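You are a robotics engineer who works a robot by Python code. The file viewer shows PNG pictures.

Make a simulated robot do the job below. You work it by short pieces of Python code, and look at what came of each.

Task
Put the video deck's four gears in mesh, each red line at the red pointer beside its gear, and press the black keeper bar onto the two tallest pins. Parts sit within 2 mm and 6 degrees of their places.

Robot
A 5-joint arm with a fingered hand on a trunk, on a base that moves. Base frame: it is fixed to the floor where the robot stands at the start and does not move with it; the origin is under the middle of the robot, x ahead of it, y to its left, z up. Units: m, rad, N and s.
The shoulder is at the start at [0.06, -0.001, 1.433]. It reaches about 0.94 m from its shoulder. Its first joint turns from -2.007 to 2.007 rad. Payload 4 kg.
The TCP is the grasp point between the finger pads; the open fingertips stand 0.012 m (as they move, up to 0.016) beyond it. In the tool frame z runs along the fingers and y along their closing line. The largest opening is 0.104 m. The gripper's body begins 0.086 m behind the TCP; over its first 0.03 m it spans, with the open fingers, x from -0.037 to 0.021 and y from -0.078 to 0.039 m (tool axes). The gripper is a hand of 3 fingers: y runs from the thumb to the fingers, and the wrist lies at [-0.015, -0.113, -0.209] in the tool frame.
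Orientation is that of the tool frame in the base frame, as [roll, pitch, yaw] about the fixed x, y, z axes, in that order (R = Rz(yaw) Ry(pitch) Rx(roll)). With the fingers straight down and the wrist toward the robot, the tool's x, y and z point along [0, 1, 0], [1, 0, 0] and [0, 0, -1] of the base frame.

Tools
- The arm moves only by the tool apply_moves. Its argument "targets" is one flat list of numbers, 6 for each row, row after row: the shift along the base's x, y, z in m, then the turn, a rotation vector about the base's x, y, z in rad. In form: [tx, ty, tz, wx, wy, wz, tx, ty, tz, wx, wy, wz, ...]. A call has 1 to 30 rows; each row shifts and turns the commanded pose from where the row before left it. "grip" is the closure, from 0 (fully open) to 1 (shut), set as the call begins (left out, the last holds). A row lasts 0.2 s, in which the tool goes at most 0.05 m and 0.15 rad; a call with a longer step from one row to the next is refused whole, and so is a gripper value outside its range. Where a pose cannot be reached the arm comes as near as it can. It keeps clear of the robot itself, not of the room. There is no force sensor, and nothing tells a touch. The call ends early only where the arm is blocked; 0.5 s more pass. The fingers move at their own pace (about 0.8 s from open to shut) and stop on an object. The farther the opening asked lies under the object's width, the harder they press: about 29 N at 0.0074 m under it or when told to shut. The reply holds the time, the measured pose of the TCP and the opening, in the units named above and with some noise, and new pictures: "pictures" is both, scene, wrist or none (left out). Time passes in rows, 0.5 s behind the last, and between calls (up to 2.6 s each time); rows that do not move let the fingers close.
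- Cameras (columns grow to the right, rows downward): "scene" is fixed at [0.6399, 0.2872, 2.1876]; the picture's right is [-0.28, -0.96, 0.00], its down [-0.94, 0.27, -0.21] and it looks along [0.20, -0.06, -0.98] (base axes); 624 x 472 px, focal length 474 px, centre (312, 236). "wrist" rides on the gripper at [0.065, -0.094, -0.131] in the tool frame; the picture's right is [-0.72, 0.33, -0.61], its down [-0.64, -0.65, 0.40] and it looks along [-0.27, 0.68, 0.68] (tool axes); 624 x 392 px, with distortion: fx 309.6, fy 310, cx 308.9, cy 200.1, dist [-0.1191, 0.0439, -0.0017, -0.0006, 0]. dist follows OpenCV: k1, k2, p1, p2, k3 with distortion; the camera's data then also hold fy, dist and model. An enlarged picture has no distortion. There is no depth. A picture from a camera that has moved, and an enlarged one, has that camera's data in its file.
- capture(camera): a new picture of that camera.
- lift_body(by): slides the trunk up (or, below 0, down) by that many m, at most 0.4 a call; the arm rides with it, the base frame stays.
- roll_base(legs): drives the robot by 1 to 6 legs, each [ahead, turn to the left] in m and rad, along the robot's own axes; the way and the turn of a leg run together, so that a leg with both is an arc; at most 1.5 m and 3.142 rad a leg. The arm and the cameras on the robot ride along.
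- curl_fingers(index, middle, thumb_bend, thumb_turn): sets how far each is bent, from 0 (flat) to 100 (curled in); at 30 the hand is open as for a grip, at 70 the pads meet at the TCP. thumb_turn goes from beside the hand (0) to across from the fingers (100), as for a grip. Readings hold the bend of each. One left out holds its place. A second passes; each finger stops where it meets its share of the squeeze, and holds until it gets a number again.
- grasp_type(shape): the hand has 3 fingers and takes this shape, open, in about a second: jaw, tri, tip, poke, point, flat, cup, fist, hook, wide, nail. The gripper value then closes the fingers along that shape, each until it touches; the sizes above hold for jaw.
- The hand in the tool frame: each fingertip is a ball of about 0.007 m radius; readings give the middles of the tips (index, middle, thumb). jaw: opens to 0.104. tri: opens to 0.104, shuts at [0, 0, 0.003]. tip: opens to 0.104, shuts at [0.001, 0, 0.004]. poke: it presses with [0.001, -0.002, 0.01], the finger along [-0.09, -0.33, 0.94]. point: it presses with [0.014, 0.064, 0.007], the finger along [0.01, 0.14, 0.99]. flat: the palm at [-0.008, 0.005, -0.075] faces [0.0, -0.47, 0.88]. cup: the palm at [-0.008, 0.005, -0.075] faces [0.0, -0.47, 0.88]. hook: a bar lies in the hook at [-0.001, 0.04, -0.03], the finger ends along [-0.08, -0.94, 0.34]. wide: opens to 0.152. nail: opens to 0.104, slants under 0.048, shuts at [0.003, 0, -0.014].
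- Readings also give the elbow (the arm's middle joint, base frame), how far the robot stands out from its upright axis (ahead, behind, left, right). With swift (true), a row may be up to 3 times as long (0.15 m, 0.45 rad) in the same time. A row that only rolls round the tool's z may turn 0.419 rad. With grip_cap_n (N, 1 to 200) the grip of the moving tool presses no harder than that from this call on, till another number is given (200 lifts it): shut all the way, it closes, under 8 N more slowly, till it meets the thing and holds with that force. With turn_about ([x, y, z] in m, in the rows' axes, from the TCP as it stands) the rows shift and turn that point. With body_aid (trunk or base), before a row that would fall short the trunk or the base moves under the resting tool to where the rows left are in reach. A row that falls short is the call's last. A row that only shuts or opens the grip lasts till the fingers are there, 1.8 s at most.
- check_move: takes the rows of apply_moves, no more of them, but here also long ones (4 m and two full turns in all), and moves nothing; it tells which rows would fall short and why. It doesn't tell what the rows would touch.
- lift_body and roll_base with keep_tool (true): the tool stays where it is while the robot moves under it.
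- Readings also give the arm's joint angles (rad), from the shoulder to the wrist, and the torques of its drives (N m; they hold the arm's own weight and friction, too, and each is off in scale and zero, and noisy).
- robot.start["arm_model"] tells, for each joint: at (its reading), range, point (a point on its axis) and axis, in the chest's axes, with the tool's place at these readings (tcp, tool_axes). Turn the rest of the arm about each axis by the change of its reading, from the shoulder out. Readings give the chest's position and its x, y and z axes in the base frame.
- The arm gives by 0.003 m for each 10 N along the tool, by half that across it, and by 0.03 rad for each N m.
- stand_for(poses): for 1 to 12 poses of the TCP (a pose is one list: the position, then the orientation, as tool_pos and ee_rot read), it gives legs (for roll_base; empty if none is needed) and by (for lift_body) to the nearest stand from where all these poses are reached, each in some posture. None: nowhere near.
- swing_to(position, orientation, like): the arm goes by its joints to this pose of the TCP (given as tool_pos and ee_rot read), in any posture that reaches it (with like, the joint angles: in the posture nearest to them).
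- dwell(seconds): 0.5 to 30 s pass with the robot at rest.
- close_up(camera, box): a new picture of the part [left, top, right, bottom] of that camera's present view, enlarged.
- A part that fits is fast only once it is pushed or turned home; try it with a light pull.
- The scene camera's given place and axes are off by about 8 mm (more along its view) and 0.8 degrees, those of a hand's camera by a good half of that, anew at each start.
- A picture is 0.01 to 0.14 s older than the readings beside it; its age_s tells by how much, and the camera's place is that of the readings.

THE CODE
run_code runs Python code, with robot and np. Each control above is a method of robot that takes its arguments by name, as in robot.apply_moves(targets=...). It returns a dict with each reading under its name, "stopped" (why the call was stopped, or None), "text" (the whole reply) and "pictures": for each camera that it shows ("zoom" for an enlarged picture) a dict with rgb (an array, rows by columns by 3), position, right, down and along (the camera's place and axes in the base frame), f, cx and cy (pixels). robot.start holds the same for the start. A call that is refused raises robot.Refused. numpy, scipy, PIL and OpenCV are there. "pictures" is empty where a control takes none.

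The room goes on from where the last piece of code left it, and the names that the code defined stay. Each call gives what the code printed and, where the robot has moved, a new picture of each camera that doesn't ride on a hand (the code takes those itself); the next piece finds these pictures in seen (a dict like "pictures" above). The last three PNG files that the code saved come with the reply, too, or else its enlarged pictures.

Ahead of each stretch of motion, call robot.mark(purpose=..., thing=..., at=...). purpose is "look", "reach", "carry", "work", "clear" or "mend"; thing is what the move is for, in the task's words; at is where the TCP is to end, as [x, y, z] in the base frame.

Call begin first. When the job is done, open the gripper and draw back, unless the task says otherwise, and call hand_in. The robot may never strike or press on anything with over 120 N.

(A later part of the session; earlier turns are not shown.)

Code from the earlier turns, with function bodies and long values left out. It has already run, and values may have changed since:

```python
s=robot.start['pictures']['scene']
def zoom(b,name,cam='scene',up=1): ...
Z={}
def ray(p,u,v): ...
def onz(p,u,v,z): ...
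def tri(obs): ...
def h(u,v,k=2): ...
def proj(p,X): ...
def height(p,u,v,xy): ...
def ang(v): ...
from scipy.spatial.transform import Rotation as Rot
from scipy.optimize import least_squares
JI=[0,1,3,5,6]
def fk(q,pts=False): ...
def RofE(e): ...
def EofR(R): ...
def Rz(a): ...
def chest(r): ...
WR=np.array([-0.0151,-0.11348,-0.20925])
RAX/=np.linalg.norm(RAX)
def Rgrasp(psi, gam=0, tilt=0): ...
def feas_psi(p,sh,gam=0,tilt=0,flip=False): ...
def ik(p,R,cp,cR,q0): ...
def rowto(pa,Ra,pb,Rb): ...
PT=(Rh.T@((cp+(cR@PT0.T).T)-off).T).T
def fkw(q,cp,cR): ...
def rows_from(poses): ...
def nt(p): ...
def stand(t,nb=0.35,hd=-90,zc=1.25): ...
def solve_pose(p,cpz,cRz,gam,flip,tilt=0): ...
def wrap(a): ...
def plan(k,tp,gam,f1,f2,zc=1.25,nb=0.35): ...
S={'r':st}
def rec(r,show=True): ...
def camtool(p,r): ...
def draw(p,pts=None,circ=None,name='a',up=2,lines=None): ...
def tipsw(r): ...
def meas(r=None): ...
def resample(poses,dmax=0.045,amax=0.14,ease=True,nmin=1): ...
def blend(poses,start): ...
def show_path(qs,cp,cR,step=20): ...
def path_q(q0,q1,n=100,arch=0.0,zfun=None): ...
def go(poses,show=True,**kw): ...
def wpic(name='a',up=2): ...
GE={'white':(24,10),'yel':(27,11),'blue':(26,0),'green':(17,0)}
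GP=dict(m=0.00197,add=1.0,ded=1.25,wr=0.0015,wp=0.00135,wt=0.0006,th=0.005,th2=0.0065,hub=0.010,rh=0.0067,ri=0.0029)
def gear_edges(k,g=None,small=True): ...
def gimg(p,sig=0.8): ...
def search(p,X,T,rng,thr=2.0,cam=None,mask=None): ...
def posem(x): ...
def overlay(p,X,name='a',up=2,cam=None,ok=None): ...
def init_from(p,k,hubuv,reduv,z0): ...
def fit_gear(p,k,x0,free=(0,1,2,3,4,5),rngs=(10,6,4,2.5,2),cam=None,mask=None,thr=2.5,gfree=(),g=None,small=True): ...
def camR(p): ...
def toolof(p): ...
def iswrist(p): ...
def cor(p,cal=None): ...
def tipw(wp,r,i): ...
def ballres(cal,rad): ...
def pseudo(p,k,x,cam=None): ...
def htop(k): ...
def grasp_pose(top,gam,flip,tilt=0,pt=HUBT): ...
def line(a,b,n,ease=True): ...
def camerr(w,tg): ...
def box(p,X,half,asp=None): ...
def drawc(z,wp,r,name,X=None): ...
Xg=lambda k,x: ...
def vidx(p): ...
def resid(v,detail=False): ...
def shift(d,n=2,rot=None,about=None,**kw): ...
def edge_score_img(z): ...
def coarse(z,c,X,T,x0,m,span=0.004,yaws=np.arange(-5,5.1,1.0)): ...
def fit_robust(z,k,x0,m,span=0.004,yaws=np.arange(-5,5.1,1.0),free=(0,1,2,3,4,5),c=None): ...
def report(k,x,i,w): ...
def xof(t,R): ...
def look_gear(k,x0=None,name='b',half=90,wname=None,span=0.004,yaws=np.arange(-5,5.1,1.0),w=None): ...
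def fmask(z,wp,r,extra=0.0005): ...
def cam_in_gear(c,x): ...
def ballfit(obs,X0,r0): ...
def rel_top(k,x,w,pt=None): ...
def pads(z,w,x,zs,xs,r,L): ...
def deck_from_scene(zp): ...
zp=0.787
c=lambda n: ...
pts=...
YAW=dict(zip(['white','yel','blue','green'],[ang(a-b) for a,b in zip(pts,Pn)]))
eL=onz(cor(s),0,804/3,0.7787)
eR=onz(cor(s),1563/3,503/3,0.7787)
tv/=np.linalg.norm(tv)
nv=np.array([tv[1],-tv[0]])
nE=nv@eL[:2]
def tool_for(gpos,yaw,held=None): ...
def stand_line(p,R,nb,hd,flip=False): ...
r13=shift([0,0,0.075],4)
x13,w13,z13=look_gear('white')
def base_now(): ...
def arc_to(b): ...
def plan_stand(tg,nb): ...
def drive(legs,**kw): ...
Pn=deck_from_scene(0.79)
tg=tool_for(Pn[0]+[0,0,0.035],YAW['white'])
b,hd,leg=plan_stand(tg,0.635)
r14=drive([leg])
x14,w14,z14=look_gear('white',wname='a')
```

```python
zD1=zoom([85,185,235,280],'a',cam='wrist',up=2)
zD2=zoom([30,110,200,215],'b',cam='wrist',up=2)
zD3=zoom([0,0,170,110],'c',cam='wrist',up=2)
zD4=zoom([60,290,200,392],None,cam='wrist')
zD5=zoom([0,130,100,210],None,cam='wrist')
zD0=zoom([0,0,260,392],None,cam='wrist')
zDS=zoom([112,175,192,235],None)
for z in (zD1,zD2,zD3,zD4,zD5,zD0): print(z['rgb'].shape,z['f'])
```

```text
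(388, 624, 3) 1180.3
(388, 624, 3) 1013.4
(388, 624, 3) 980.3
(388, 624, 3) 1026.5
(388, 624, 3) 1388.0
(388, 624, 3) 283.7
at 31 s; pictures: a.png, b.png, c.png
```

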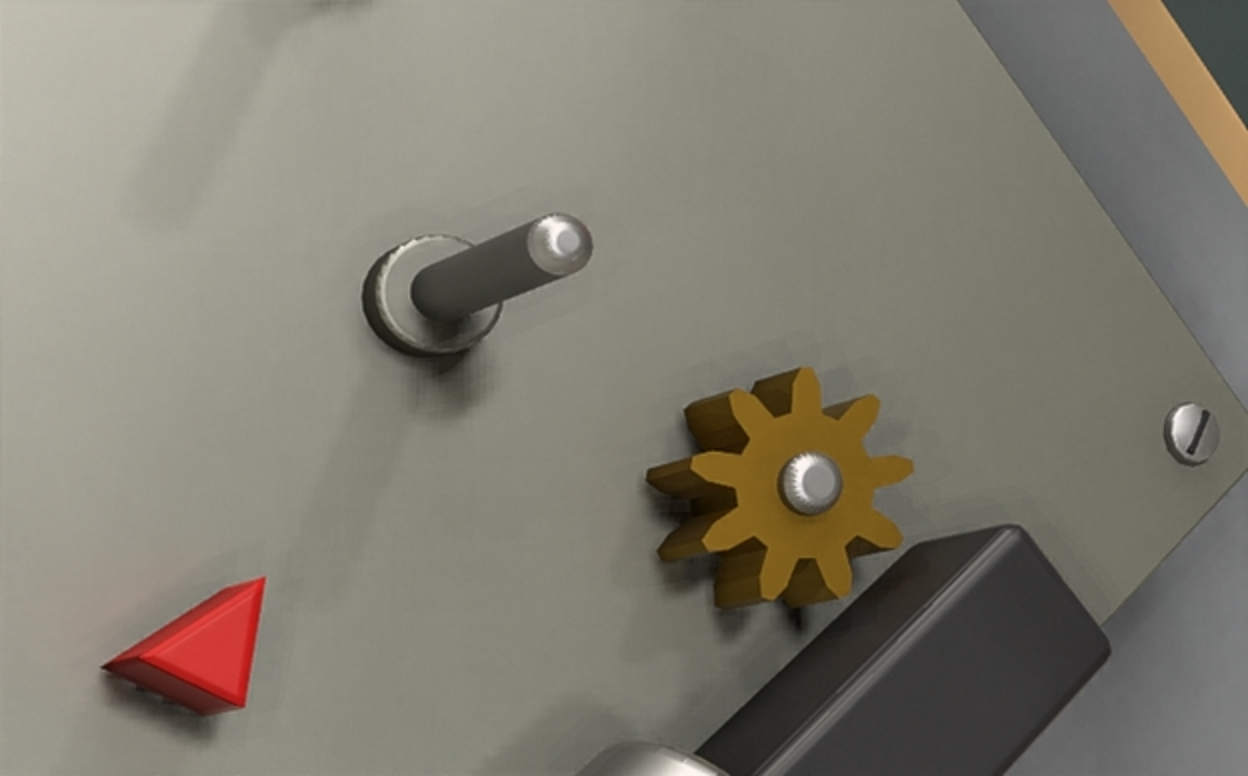

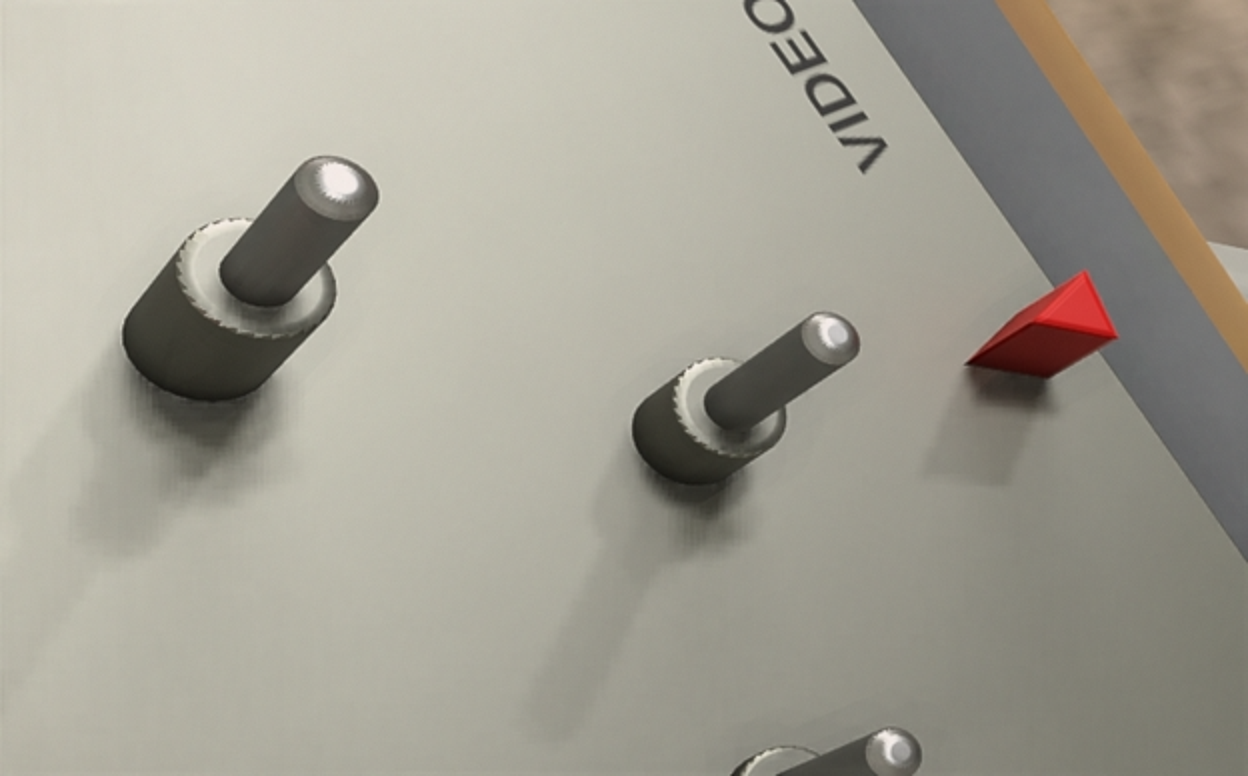

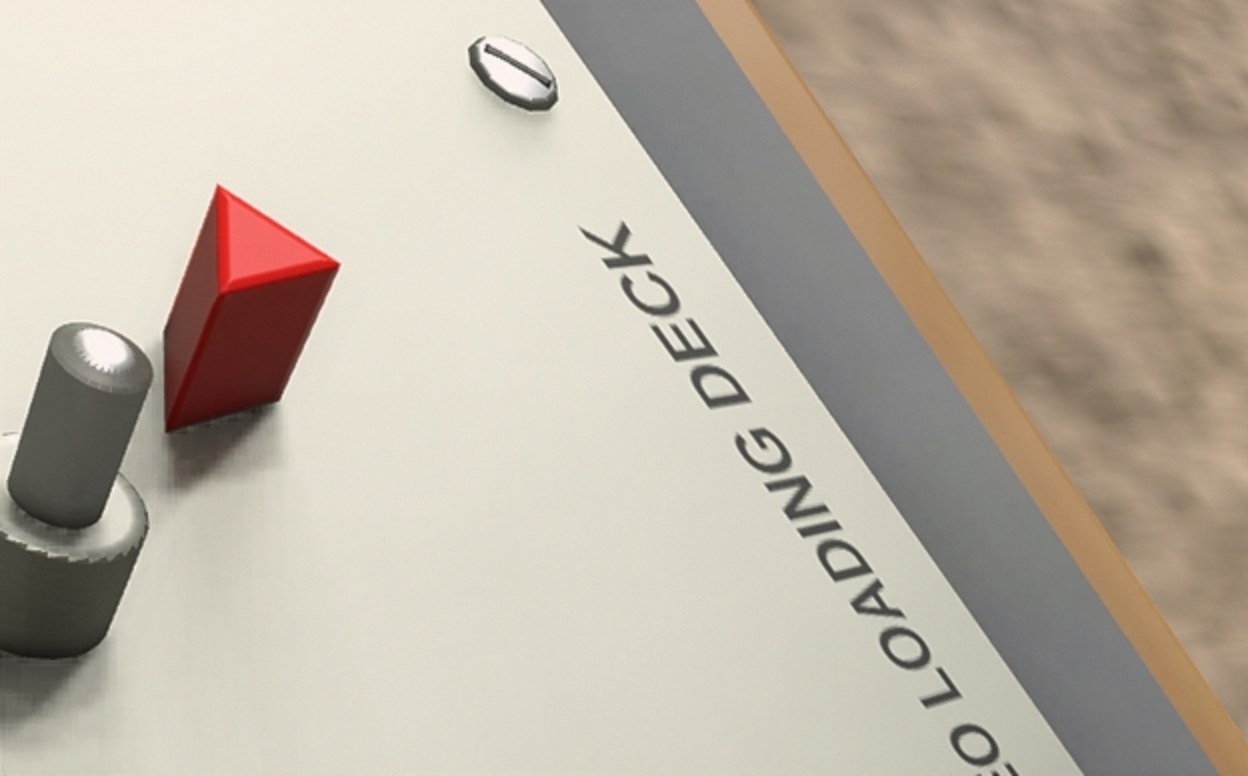

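```python
O=Pn[0].copy()   # deck frame origin: foot of pin 1, axes near the base axes
DM={}
for i in range(4):
    DM[f'x{i}'],DM[f'y{i}']=(Pn[i]-O)[:2];DM[f'hs{i}']=[0.002,0.009,0.0163,0.0163][i];DM[f'hc{i}']=[0.0225,0.0295,0.036,0.036][i]
    DM[f'th{i}']=np.radians(list(YAW.values())[i]);DM[f'a{i}']=[0.027,0.030,0.029,0.020][i];DM[f'hp{i}']=[0.0065,0.0135,0.0205,0.0205][i]
pm=onz(cor(Z['p12']),*h(195,674),0.79+0.0115);pt_=onz(cor(Z['p12']),*h(305,657),0.79+0.0115)
DM.update(rs=0.0052,rp=0.0025,pl=0.009,pw=0.004,mx=(pm-O)[0],my=(pm-O)[1],mh=0.011,mth=np.radians(ang(pt_-pm)))
cs_=np.array([onz(cor(Z['deck']),*h(*c_),0.79)-O for c_ in [(62,299),(1114,98),(1205,686),(132,892)]])
DM.update(cx=cs_[:,0].mean(),cy=cs_[:,1].mean(),cth=np.radians(ang(cs_[0]-cs_[3])),hx=np.linalg.norm(cs_[0]-cs_[3])/2,hy=np.linalg.norm(cs_[0]-cs_[1])/2)
GE['mot']=(9,0)
def ptr(D,i):
    u=np.array([np.cos(D[f'th{i}']),np.sin(D[f'th{i}']),0]);n=np.array([-u[1],u[0],0]);c=np.array([D[f'x{i}'],D[f'y{i}'],0])
    return np.array([c+u*D[f'a{i}'],c+u*(D[f'a{i}']+D['pl'])-n*D['pw'],c+u*(D[f'a{i}']+D['pl'])+n*D['pw']])
_mg=None
def deck_edges(D,C,C0=None):
    """edge samples seen from camera centre C (deck frame); C0 fixes which edges are chosen"""
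    global _mg
    C0=C if C0 is None else C0;P_=[];T_=[];G_=[];ez=np.array([0,0,1.])
    def add(p,t,g): p=np.atleast_2d(p);P_.append(p);T_.append(np.broadcast_to(t,p.shape));G_.extend([g]*len(p))
    for i in range(4):
        c=np.array([D[f'x{i}'],D[f'y{i}'],0]);d=(C-c)[:2];L=np.linalg.norm(d);a0=np.arctan2(d[1],d[0])
        U=lambda a:np.stack([np.cos(a),np.sin(a),0*a],-1);V=lambda a:np.stack([-np.sin(a),np.cos(a),0*a],-1)
        for sg in(1,-1):
            a=np.array(a0+sg*np.arccos(D['rp']/L));add(c+D['rp']*U(a)+np.outer(np.linspace(D[f'hs{i}']+0.001,D[f'hc{i}']-0.0005,9),ez),ez,f'pin{i}')
            if i>0:
                a=np.array(a0+sg*np.arccos(D['rs']/L));add(c+D['rs']*U(a)+np.outer(np.linspace(0.001,D[f'hs{i}']-0.0015,3+i),ez),ez,f'sh{i}')
        a=a0+np.radians(np.linspace(-70,70,7));add(c+D['rp']*U(a)+ez*D[f'hc{i}'],V(a),f'top{i}');add(c+D['rp']*U(a)+ez*D[f'hs{i}'],V(a),f'foot{i}')
        a=a0+np.radians(np.linspace(-80,80,11));add(c+D['rs']*U(a),V(a),f'sh{i}')
        Vt=ptr(D,i);vis=[]
        for j in range(3):
            e=Vt[(j+1)%3]-Vt[j];nn=np.array([e[1],-e[0],0]);vis.append(nn@(C0-Vt[j])>0)
            fs=np.linspace(0.15,0.85,5)[:,None];add(Vt[j]+e*fs+(0 if vis[-1] else ez*D[f'hp{i}']),e/np.linalg.norm(e),f'ptr{i}')
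        for j in range(3):
            if vis[j]!=vis[j-1]: add(Vt[j]+np.outer(np.linspace(0.15,0.85,5)*D[f'hp{i}'],ez),ez,f'ptr{i}')
    if _mg is None:
        g=dict(GP);g['th']=0;X,T,tag=gear_edges('mot',g);X=X[tag==0];T=T[tag==0];m_=np.abs(np.degrees(np.arctan2(X[:,1],X[:,0]))-40)<18
        m2=m_&(np.hypot(X[:,0],X[:,1])>0.0068);_mg=(np.r_[X,X[m2]@Rz(-40).T],np.r_[T,T[m2]@Rz(-40).T])
    Rm=Rz(np.degrees(D['mth']));add(_mg[0]@Rm.T+[D['mx'],D['my'],D['mh']],_mg[1]@Rm.T,'mot')
    Rc=Rz(np.degrees(D['cth']));cc=np.array([D['cx'],D['cy'],0])
    for ax,(hh,oo) in enumerate([(D['hx'],D['hy']),(D['hy'],D['hx'])]):
        for sg in(1,-1):
            nn=Rc[:,ax]*sg;tt=Rc[:,1-ax];add(cc+nn*hh+np.outer(np.linspace(-0.97,0.97,30 if ax==0 else 18)*oo,tt),tt,'plate_near' if nn@(C0-cc-nn*hh)>0 else 'plate')
    return np.concatenate(P_),np.concatenate(T_),np.array(G_)
def cyl_block(X,C,c,rad,z0,z1):
    d=C-X;o=X[:,:2]-c;a=(d[:,:2]**2).sum(1);b=(o*d[:,:2]).sum(1);q=b*b-a*((o*o).sum(1)-rad*rad);ok=q>0;sq=np.sqrt(np.maximum(q,0))
    t0=np.maximum((-b-sq)/a,(z0-X[:,2])/d[:,2]).clip(0);t1=np.minimum((-b+sq)/a,(z1-X[:,2])/d[:,2])
    return ok&(t1>t0+1e-4)
PLACED=[]
def gear_cyls(k,c,z,mar=0.0006):
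    N,n2=GE[k];o=[(c,N*0.001+0.0016+mar,z-0.0003,z+GP['th']+0.0003),(c,0.0065+mar,z,z+htop(k)+0.0003)]
    if n2: o.append((c,n2*0.001+0.0016+mar,z,z+GP['th']+GP['th2']+0.0003))
    return o
def visible(D,X,G_,C,extra=()):
    ok=np.ones(len(X),bool);Rc=Rz(np.degrees(D['cth']))
    for i in range(4):
        c=np.array([D[f'x{i}'],D[f'y{i}']]);own=np.array([g[-1]==str(i) and not g.startswith('ptr') for g in G_])
        ok&=own|~(cyl_block(X,C,c,D['rp']+0.0006,0,D[f'hc{i}']+0.003)|cyl_block(X,C,c,D['rs']+0.0006,0,D[f'hs{i}']))
        ok&=(G_==f'ptr{i}')|~cyl_block(X,C,ptr(D,i).mean(0)[:2],0.0055,0,D[f'hp{i}'])
    ok&=(G_=='mot')|~cyl_block(X,C,np.array([D['mx'],D['my']]),0.0112,0,D['mh']+0.002)
    for f in np.linspace(-0.008,0.045,9):   # motor and gearbox
        c=(np.array([D['mx'],D['my'],0])+Rc@[f,0.0215,0])[:2];ok&=~cyl_block(X,C,c,0.0105 if f<0.02 else 0.013,0,0.026)
    for cy in extra: ok&=~cyl_block(X,C,*cy)
    return ok
def deck_cam(c,x):   # camera expressed in the deck frame
    return cam_in_gear(c,x)
def fit_deck(groups,xs,D,dfree=(),rngs=(8,5,3,2),free=(0,1,2,3,4,5),prior=None,extra=None,skip=('plate_near',),masks=None):
    D=dict(D);xs=[np.array(x,float) for x in xs];free=list(free);nf=len(free)
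    for rg in rngs:
        obs=[]
        for gi,zs in enumerate(groups):
            C0=deck_cam(cor(zs[0]),xs[gi])['position'];X,T,G_=deck_edges(D,C0);vis=visible(D,X,G_,C0,extra[gi] if extra else ())&~np.isin(G_,skip)
            for zi,z in enumerate(zs):
                c=deck_cam(cor(z),xs[gi]);front=(X-c['position'])@c['along']>0.02
                uv,n,ok,b=search(z,X,T,rg,3.0,c,masks[gi][zi] if masks and masks[gi] else None);obs.append((gi,z,cor(z),uv,n,ok&vis&front,C0))
        def f(v,det=False):
            DD=dict(D);DD.update(zip(dfree,v[nf*len(xs):]));xx=[x.copy() for x in xs];out=[];cache={}
            for gi in range(len(xs)): xx[gi][free]=v[gi*nf:(gi+1)*nf]
            for gi,z,c,uv,n,ok,C0 in obs:
                cd=deck_cam(c,xx[gi])
                if gi not in cache: cache[gi]=deck_edges(DD,cd['position'] if dfree else C0,C0)[0]
                out.append(((proj(cd,cache[gi][ok])-uv[ok])*n[ok]).sum(1))
            if det: return DD,xx,out,cache
            if prior: out.append(prior(DD,xx))
            return np.concatenate(out)
        v0=np.r_[np.concatenate([x[free] for x in xs]),[D[k] for k in dfree]]
        sc=np.r_[np.tile(np.array([1e-3,1e-3,1e-3,.01,.01,.01])[free],len(xs)),[0.01 if 'th' in k else 1e-3 for k in dfree]]
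        r=least_squares(f,v0,loss='cauchy',f_scale=max(0.4,rg/4),x_scale=sc,max_nfev=25)
        D,xs,out,cache=f(r.x,True)
    info=[]
    for (gi,z,c,uv,n,ok,C0),res in zip(obs,out):
        inl=np.abs(res)<1;t,R=posem(xs[gi]);info.append(dict(z=z,X=t+cache[gi][ok]@R.T,ok=inl,med=np.median(np.abs(res)) if len(res) else 0,n=int(inl.sum()),res=res,tags=deck_edges(D,C0)[2][ok]))
    try: cov=np.linalg.inv(r.jac.T@r.jac)
    except Exception: cov=None
    return xs,D,info,cov
SGRP=[Z['p12'],Z['p34'],Z['pl'],Z['deck']];WGRP=[zD1,zD2,zD3,zD4,zD5]
xS=np.r_[O,0,0,0]
# first guess for the wrist view from picked pin tops
pk=[(zD1,(560,244),0),(zD2,(831,339),1),(zD2,(337,189),2),(zD3,(102,358),3)]
def f0(x):
    t,R=posem(np.r_[x,0,0]);return np.concatenate([proj(cor(z),t+R@[DM[f'x{i}'],DM[f'y{i}'],DM[f'hc{i}']])-h(*uv) for z,uv,i in pk])
r_=least_squares(f0,np.r_[O,0]);xW=np.r_[r_.x,0,0];print(xW,r_.fun.round(1))
xs_,D_,info,cov=fit_deck([SGRP,WGRP],[xS,xW],DM,rngs=(10,6),free=(0,1,2,3));print(xs_)
for i,n in zip([0,4,5],'abc'): overlay(info[i]['z'],info[i]['X'],n,cam=cor(info[i]['z']),ok=info[i]['ok'])
```

```text
[1.15632004 0.69841268 0.79511709 0.00567522 0.         0.        ] [ 0.4  0.1 -0.6  0.9  0.4 -1.2 -0.2  0.4]
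[array([1.16314424, 0.69805664, 0.78989782, 0.00097033, 0.        , 0.        ]), array([1.15643038, 0.69834628, 0.79483885, 0.00342999, 0.        , 0.        ])]
at 31 s; pictures: a.png, b.png, c.png
```

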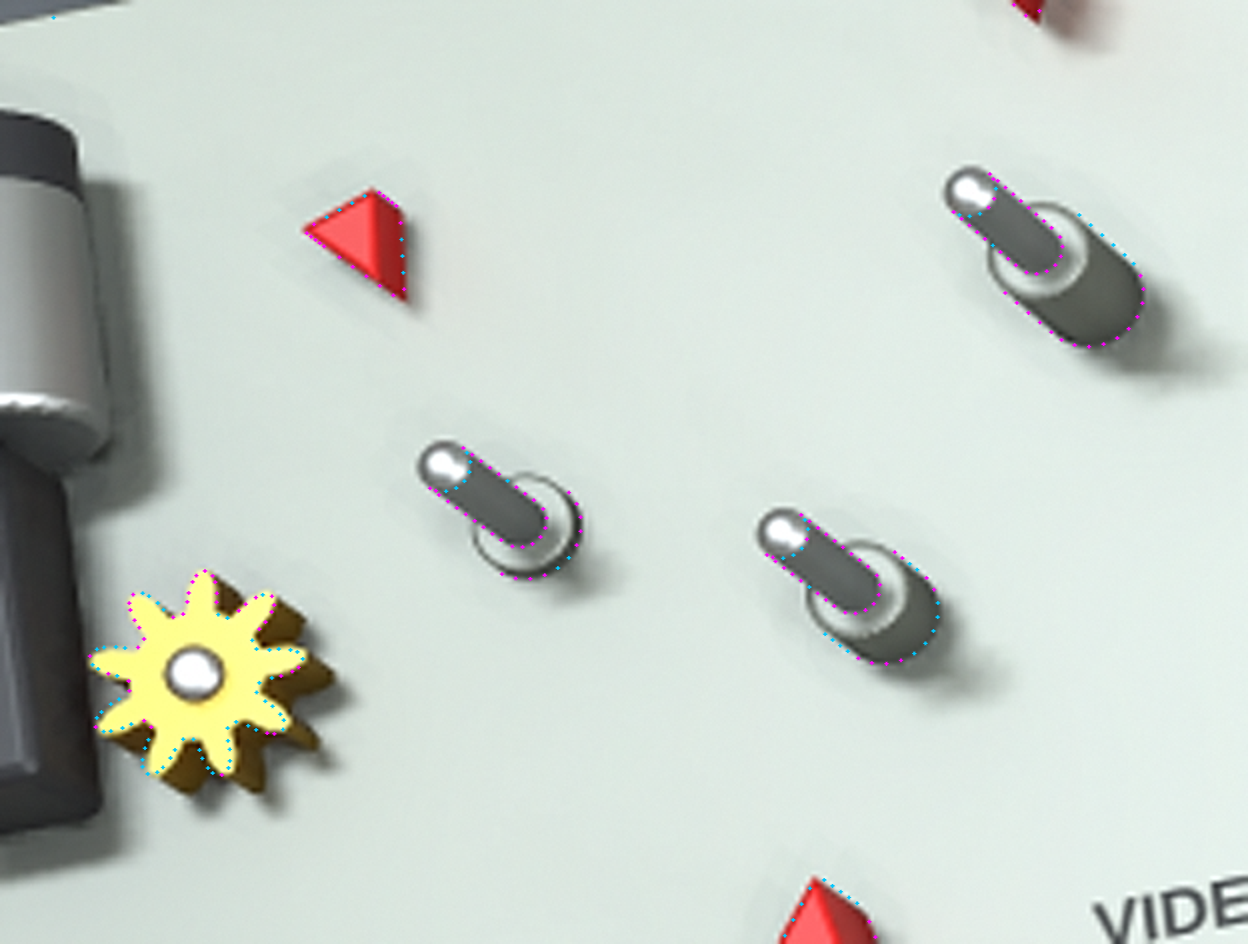

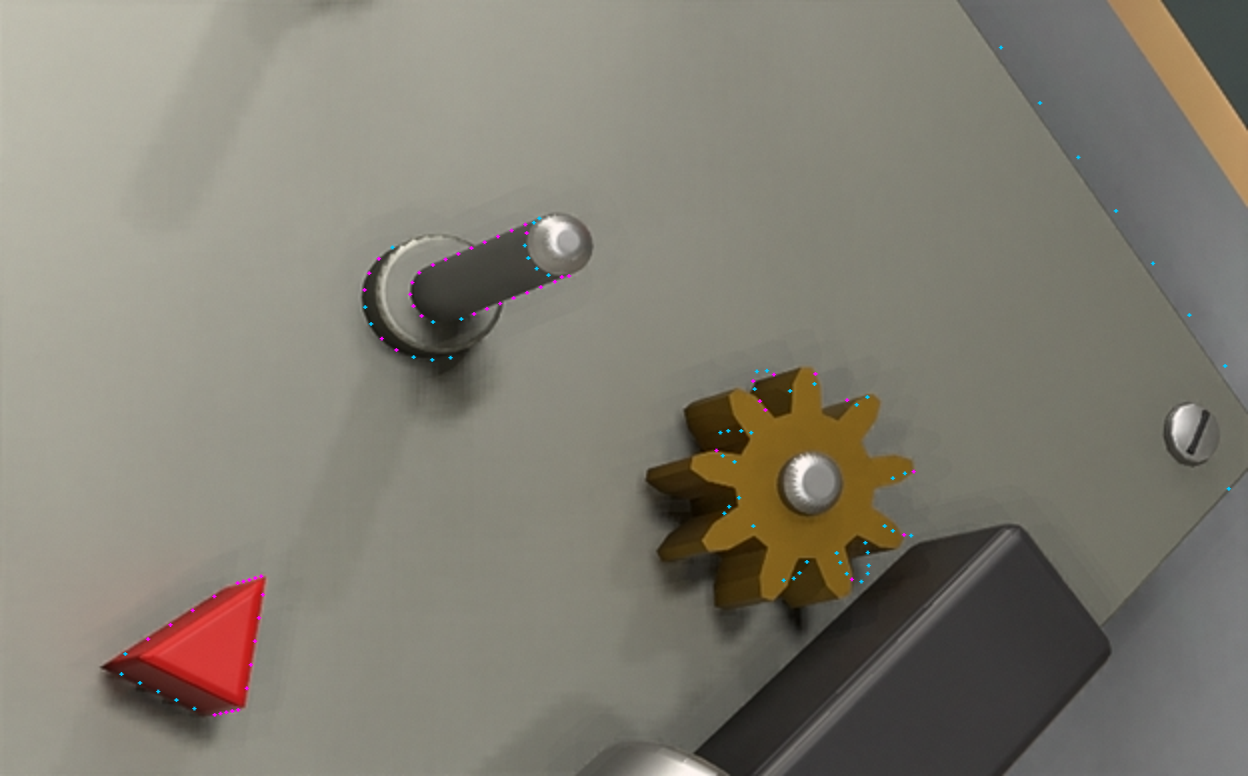

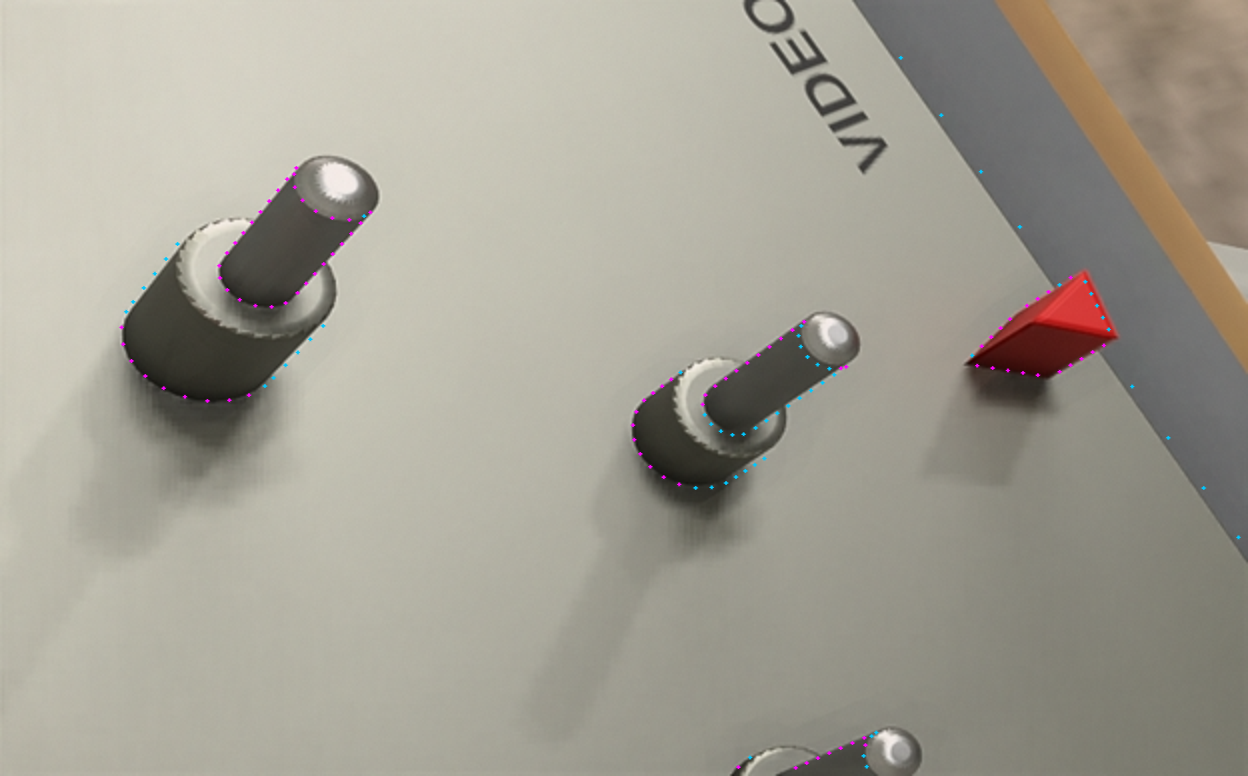

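```python
cS_=deck_cam(cor(Z['p12']),xs_[0]);cW_=deck_cam(cor(zD1),xs_[1])
pm,e=tri([(cS_,*h(198,676)),(cW_,*h(805,485))]);print(pm,e)
DM.update(mx=pm[0],my=pm[1],mh=pm[2]);print(ang(onz(cS_,*h(305,657),pm[2])-pm),[round(ang(onz(cW_,*h(*uv),pm[2])-pm)%40,1) for uv in[(805,368),(692,465),(912,466),(768,598)]])
DM['mth']=np.radians(ang(onz(cS_,*h(305,657),pm[2])-pm))
dfree=[k for k in DM if k not in('x0','y0')]
th_ref=np.arctan2(DM['y3'],DM['x3'])
def dist(D,i,j): return np.hypot(D[f'x{i}']-D[f'x{j}'],D[f'y{i}']-D[f'y{j}'])
def prior(D,xx): return np.r_[(np.arctan2(D['y3'],D['x3'])-th_ref)/1e-4,(dist(D,0,1)+dist(D,1,2)+dist(D,2,3)-0.117)/2e-5,np.array(xx[0][4:])/0.01]
xs2,D2,info,cov=fit_deck([SGRP,WGRP],xs_,DM,dfree=dfree,rngs=(6,4,2.5,2),prior=prior)
print(xs2);print({k:round(float(np.degrees(v) if 'th' in k else v*1e3),2) for k,v in D2.items()})
print([dist(D2,i,i+1) for i in range(3)],np.hypot(D2['mx'],D2['my']))
print([(round(i['med'],2),i['n'],len(i['ok'])) for i in info])
for i,n in zip([3,4,6],'abc'): overlay(info[i]['z'],info[i]['X'],n,cam=cor(info[i]['z']),ok=info[i]['ok'])
```

```text
[-0.00869514  0.03187286  0.00784659] [np.float64(5.226312941206535e-06), np.float64(5.226312941172535e-06)]
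-95.59593987306556 [np.float64(25.3), np.float64(26.2), np.float64(25.3), np.float64(26.2)]
[array([1.1615486 , 0.69684087, 0.79323599, 0.00190369, 0.00007339, 0.00255107]), array([ 1.15669722,  0.69816773,  0.79458505,  0.00361607, -0.00281032,  0.00104349])]
{'x0': 0.0, 'y0': 0.0, 'hs0': 3.01, 'hc0': 23.8, 'th0': 15.26, 'a0': 27.25, 'hp0': 7.93, 'x1': -18.36, 'y1': -32.15, 'hs1': 10.04, 'hc1': 30.86, 'th1': 163.62, 'a1': 30.3, 'hp1': 14.93, 'x2': 7.87, 'y2': -58.17, 'hs2': 16.94, 'hc2': 36.73, 'th2': -1.37, 'a2': 29.24, 'hp2': 21.94, 'x3': 4.28, 'y3': -101.05, 'hs3': 16.95, 'hc3': 36.77, 'th3': -152.91, 'a3': 20.27, 'hp3': 21.94, 'rs': 4.97, 'rp': 2.47, 'pl': 8.66, 'pw': 3.92, 'mx': -8.68, 'my': 31.8, 'mh': 8.99, 'mth': -94.73, 'cx': -2.26, 'cy': -36.12, 'cth': -4.79, 'hx': 61.56, 'hy': 100.82}
[np.float64(0.03702474248483561), np.float64(0.03694702196089105), np.float64(0.04302611885077176)] 0.03296300652676883
[(np.float64(0.2), 264, 284), (np.float64(0.21), 214, 219), (np.float64(0.22), 190, 202), (np.float64(0.2), 433, 438), (np.float64(0.19), 168, 175), (np.float64(0.15), 145, 150), (np.float64(0.11), 75, 77), (np.float64(0.03), 3, 3), (np.float64(0.11), 64, 66)]
at 31 s; pictures: a.png, b.png, c.png
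```

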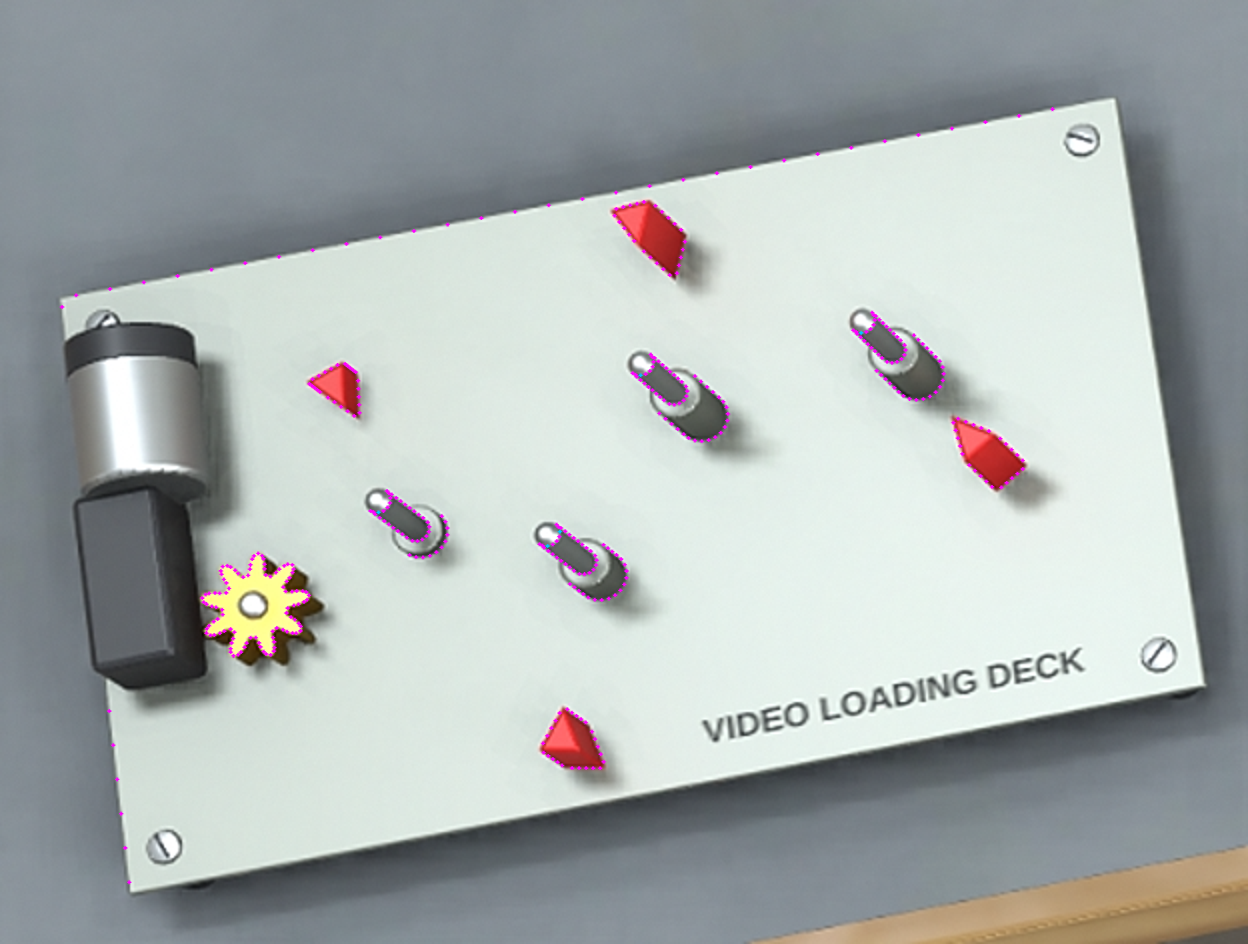

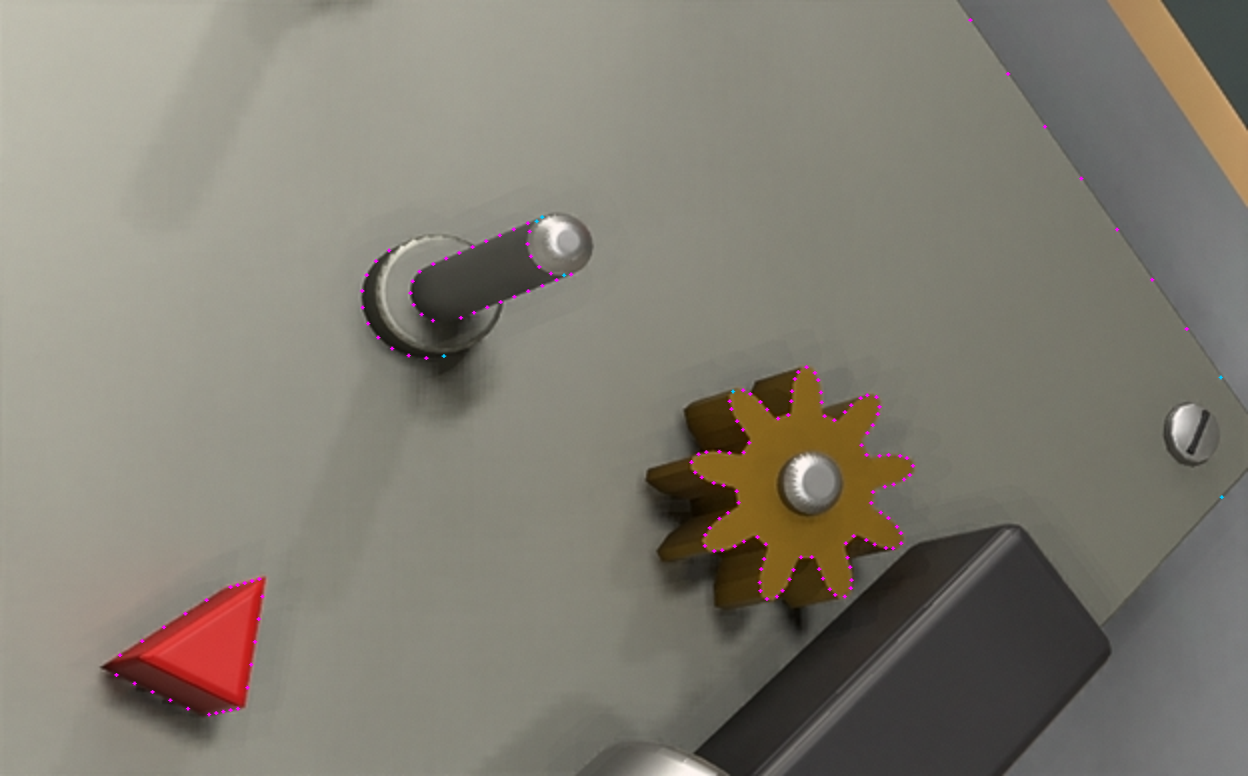

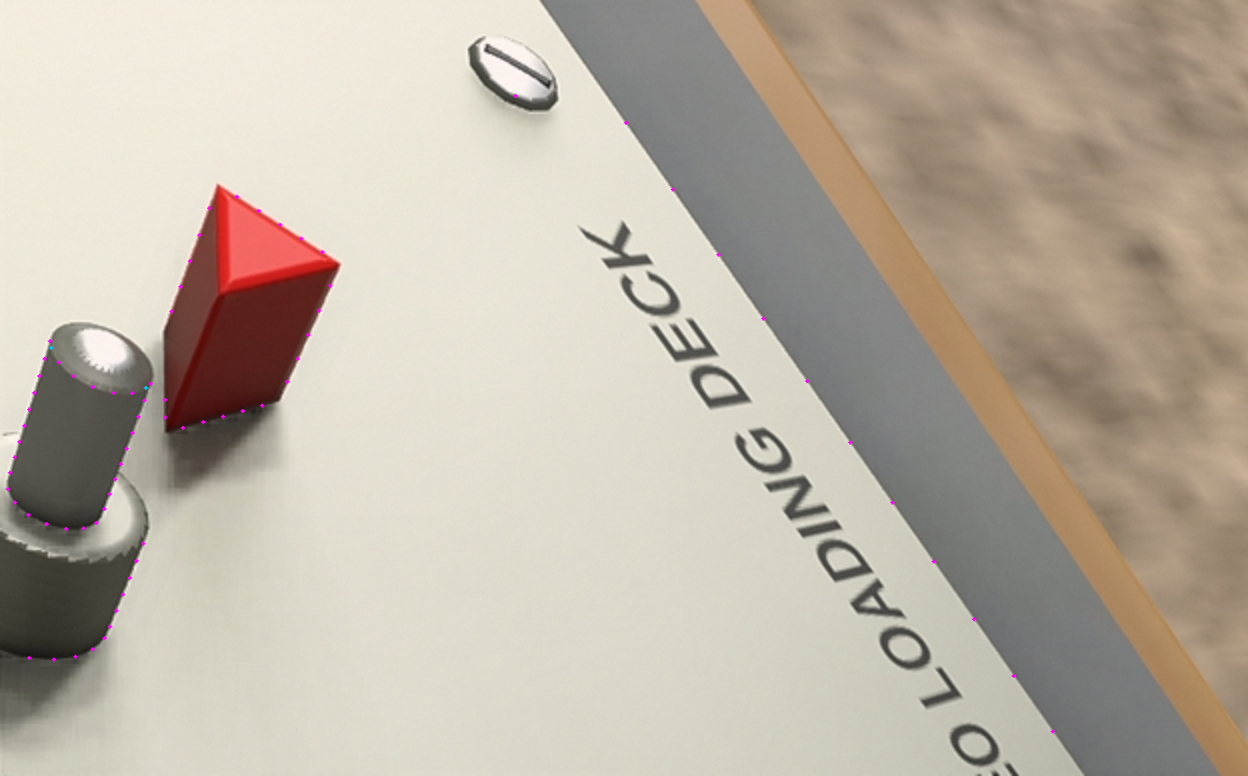

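```python
DM=D2;xDS=xs2[0];xD=xs2[1].copy();xD14=xD.copy()
r=S['r'];print(r['text'])
cp,cR=chest(r);print('chest heading',ang(cR[:,0]));p,R=fkw(np.array(r['joint angles']),cp,cR);print(p,EofR(R),toolof(w14)[0],EofR(toolof(w14)[1]))
PIN={'white':0,'yel':1,'blue':2,'green':3}
def seat(k,xd,dz=0):
    t,R=posem(xd);i=PIN[k];return t+R@[DM[f'x{i}'],DM[f'y{i}'],DM[f'hs{i}']+dz],R@Rz(np.degrees(DM[f'th{i}']))
def nearest(gt,gR,held,cp,cR,q0,wy=3.0):
    """feasible tool pose with the part's origin at gt, and least yaw/tilt error"""
    def f(x):
        q=np.zeros(7);q[JI]=x;p,R=fkw(q,cp,cR);e=Rot.from_matrix(R@held[1]@gR.T).as_rotvec()
        return np.r_[(p+R@held[0]-gt)*1e3,e[:2],e[2]*wy]
    r=least_squares(f,np.array(q0)[JI],xtol=1e-12,ftol=1e-12);q=np.zeros(7);q[JI]=r.x;p,R=fkw(q,cp,cR)
    return p,R,q,np.degrees(Rot.from_matrix(R@held[1]@gR.T).as_rotvec())
xl=np.r_[xD[:4],0,0]
p,R,q,e=nearest(*seat('white',xl,0.04),S['held'],cp,cR,[-1.3,1.05,0,2,0,-0.6,-0.4]);print(p,q,e)
```

```text
t: 31.4
tool_pos: [1.1413, 0.7639, 0.8922]
ee_rot: [3.134, 0.257, -1.483]
width: 0.0056
shape: tip
bend: [65.0, 99.0, 67.0, 100.0]
fingertips: [[0.0006, 0.0112, 0.005], [-0.009, -0.0031, -0.0561], [-0.0005, -0.0115, 0.0029]]
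joint angles: [-1.485, 1.162, 0.0, 1.346, 0.0, 1.33, 2.733]
joint torques: [0.49, -28.23, 0.49, -4.44, -0.08, 0.62, -0.07]
elbow: [1.026, 0.7898, 1.3602]
trunk travel left (down, up): [-0.775, 0.215]
robot x, y, heading: [0.7174, 0.9231, -1.721]
stands out: [0.286, 0.286, 0.622, 0.326]
chest position: [0.7177, 0.9253, 1.2615]
chest axes: [[-0.1472, -0.9891, 0.0003], [0.9891, -0.1472, -0.0003], [0.0003, 0.0003, 1.0]]
chest heading -98.46475114953371
[1.14189059 0.76330023 0.89063836] [ 3.13236677  0.25737303 -1.48382439] [1.1404078  0.76254982 0.89192599] [ 3.13267111  0.25638772 -1.48319641]
[1.15648893 0.69974812 0.86057019] [-1.36282848  0.98378308  0.          2.13036422  0.         -0.696197   -0.40634016] [-0.8859201   0.33452544 -0.08090651]
at 31 s; pictures: none, as the robot has not moved
```

```python
def chest2(r):
    cp,cR=chest(r);return cp,Rz(ang(cR[:,0]))
def transport(cmd,ra,rb):
    ca,Ra=chest2(ra);cb,Rb=chest2(rb);D=Rb@Ra.T;d=cb-ca
    if abs(d[2])<0.004: cb=np.r_[cb[:2],ca[2]]
    return cb+D@(cmd[0]-ca),D@cmd[1]
def drive(legs,**kw):
    ra=S['r'];r=rec(robot.roll_base(legs=legs,**kw),False)
    if not kw.get('keep_tool'): S['cmd']=transport(S['cmd'],ra,r)
    b1,h1=base_now();print('t',r['t'],'base',b1.round(4),round(h1,2),'nt',nt(b1).round(4),'stopped',r['stopped'],'tool',r['tool_pos'],'cmd',S['cmd'][0].round(4),'chest z',r['chest axes'][2])
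    return r
def base_now():
    cp,cR=chest(S['r']);return cp[:2]-cR[:2,2]*cp[2]*0,ang(cR[:,0])
cmd13=(np.array(r13['tool_pos'])+np.array([0.8,1.1,1.4])*1e-3,Rot.from_rotvec(np.radians([0.12,-0.29,-0.02])).as_matrix()@RofE(r13['ee_rot']))
S['cmd']=transport(cmd13,r13,r14);print(S['cmd'][0],EofR(S['cmd'][1]))
cp,cR=chest2(S['r'])
q0,e0=ik(*S['cmd'],cp,cR,S['r']['joint angles']);print(q0,e0)
p,R,qt,e=nearest(*seat('white',xl,0.043),S['held'],cp,cR,q)
qs=path_q(q0,qt,zfun=lambda t:t**4,arch=0.004);show_path(qs,cp,cR,10)
poses=resample(blend([fkw(q,cp,cR) for q in qs],S['cmd']),0.04,0.135);print(len(poses))
c=robot.check_move(targets=rows_from(poses[:31]));print(c['text'])
```

```text
[1.14097242 0.76257561 0.8935    ] [ 3.14156462  0.2580238  -1.48316388]
[-1.48216395  1.14776894  0.          1.36399034  0.          1.3182604   2.73004338] 0.00034439750632049484
tcp [1.073 0.855 0.894] wrist [1.192 0.837 1.1  ] elbow [0.955 0.873 1.364] cam [1.182 0.777 1.004] [-1.48  1.15  1.36  1.32  2.73]
tcp [1.078 0.861 0.895] wrist [1.166 0.834 1.115] elbow [0.945 0.871 1.392] cam [1.186 0.791 1.011] [-1.47  1.06  1.51  1.12  2.42]
tcp [1.082 0.866 0.896] wrist [1.142 0.832 1.124] elbow [0.935 0.869 1.413] cam [1.187 0.81  1.023] [-1.46  1.    1.62  0.93  2.1 ]
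tcp [1.086 0.868 0.896] wrist [1.12 0.83 1.13] elbow [0.926 0.867 1.427] cam [1.184 0.831 1.036] [-1.45  0.95  1.72  0.74  1.79]
tcp [1.09  0.867 0.897] wrist [1.1   0.828 1.132] elbow [0.92  0.864 1.437] cam [1.173 0.853 1.048] [-1.43  0.91  1.79  0.56  1.48]
tcp [1.093 0.863 0.896] wrist [1.081 0.826 1.131] elbow [0.915 0.862 1.445] cam [1.154 0.872 1.058] [-1.42  0.89  1.86  0.37  1.16]
tcp [1.095 0.855 0.893] wrist [1.062 0.825 1.128] elbow [0.911 0.859 1.449] cam [1.128 0.888 1.061] [-1.41  0.87  1.93  0.19  0.85]
tcp [1.096 0.843 0.89 ] wrist [1.042 0.824 1.121] elbow [0.909 0.856 1.451] cam [1.096 0.899 1.054] [-1.4   0.87  1.99 -0.01  0.53]
tcp [1.096 0.828 0.884] wrist [1.02  0.824 1.11 ] elbow [0.91  0.852 1.448] cam [1.06  0.902 1.037] [-1.39  0.88  2.05 -0.22  0.22]
tcp [1.095 0.812 0.875] wrist [0.997 0.826 1.092] elbow [0.915 0.848 1.438] cam [1.025 0.898 1.008] [-1.37  0.91  2.1  -0.45 -0.09]
tcp [1.094 0.794 0.864] wrist [0.972 0.828 1.065] elbow [0.925 0.841 1.419] cam [0.992 0.886 0.97 ] [-1.36  0.97  2.14 -0.69 -0.41]
28
every row is in reach
fingertips at the last pose, as now bent (base frame): [[1.168, 0.699, 0.859], [1.151, 0.706, 0.919], [1.144, 0.699, 0.86]]
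at 31 s; pictures: scene
```

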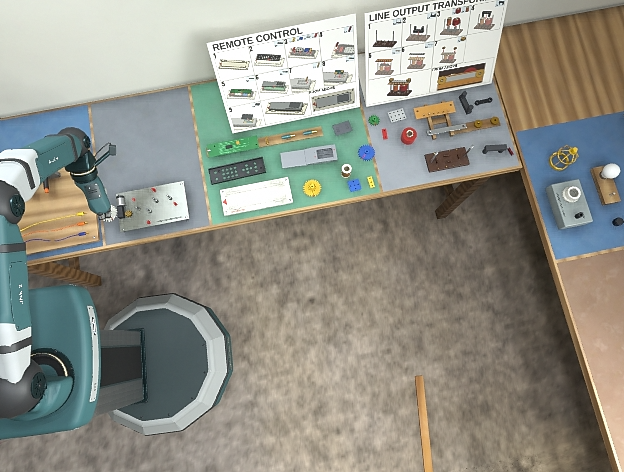

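```python
r15=go(poses)
x15,w15,z15=look_gear('white',wname='a',span=0.005);camerr(w15,S['cmd'])
```

```text
t 37.3 pos [1.1572 0.6996 0.8641] err mm [ 0.7 -0.1  0.5] rot err deg [-0.15 -0.5   0.02] w 0.0057
  q [-1.365, 0.986, 0.0, 2.131, 0.0, -0.709, -0.405] tq [0.13, -22.59, 0.44, -2.11, -0.08, -0.61, 0.05] tips [[0.0006, 0.0112, 0.005], [-0.009, -0.0031, -0.0561], [-0.0005, -0.0115, 0.0029]] [65.0, 99.0, 67.0, 100.0]
white pos [1.1569 0.6975 0.8394] yaw 15.02 tilt [-1.88  0.1 ] fit 0.07 187
  hub top in tool [-0.56  0.26  2.52] axis [-0.2331  0.0438 -0.9715] red 72.92 world rel to HUBT [-0.13 -0.68  1.51]
cam-derived [1.1566 0.6994 0.8624] err mm [ 0.1  -0.33 -1.16] deg [-0.22 -0.5   0.1 ]
at 37 s; pictures: scene, a.png, b.png
```

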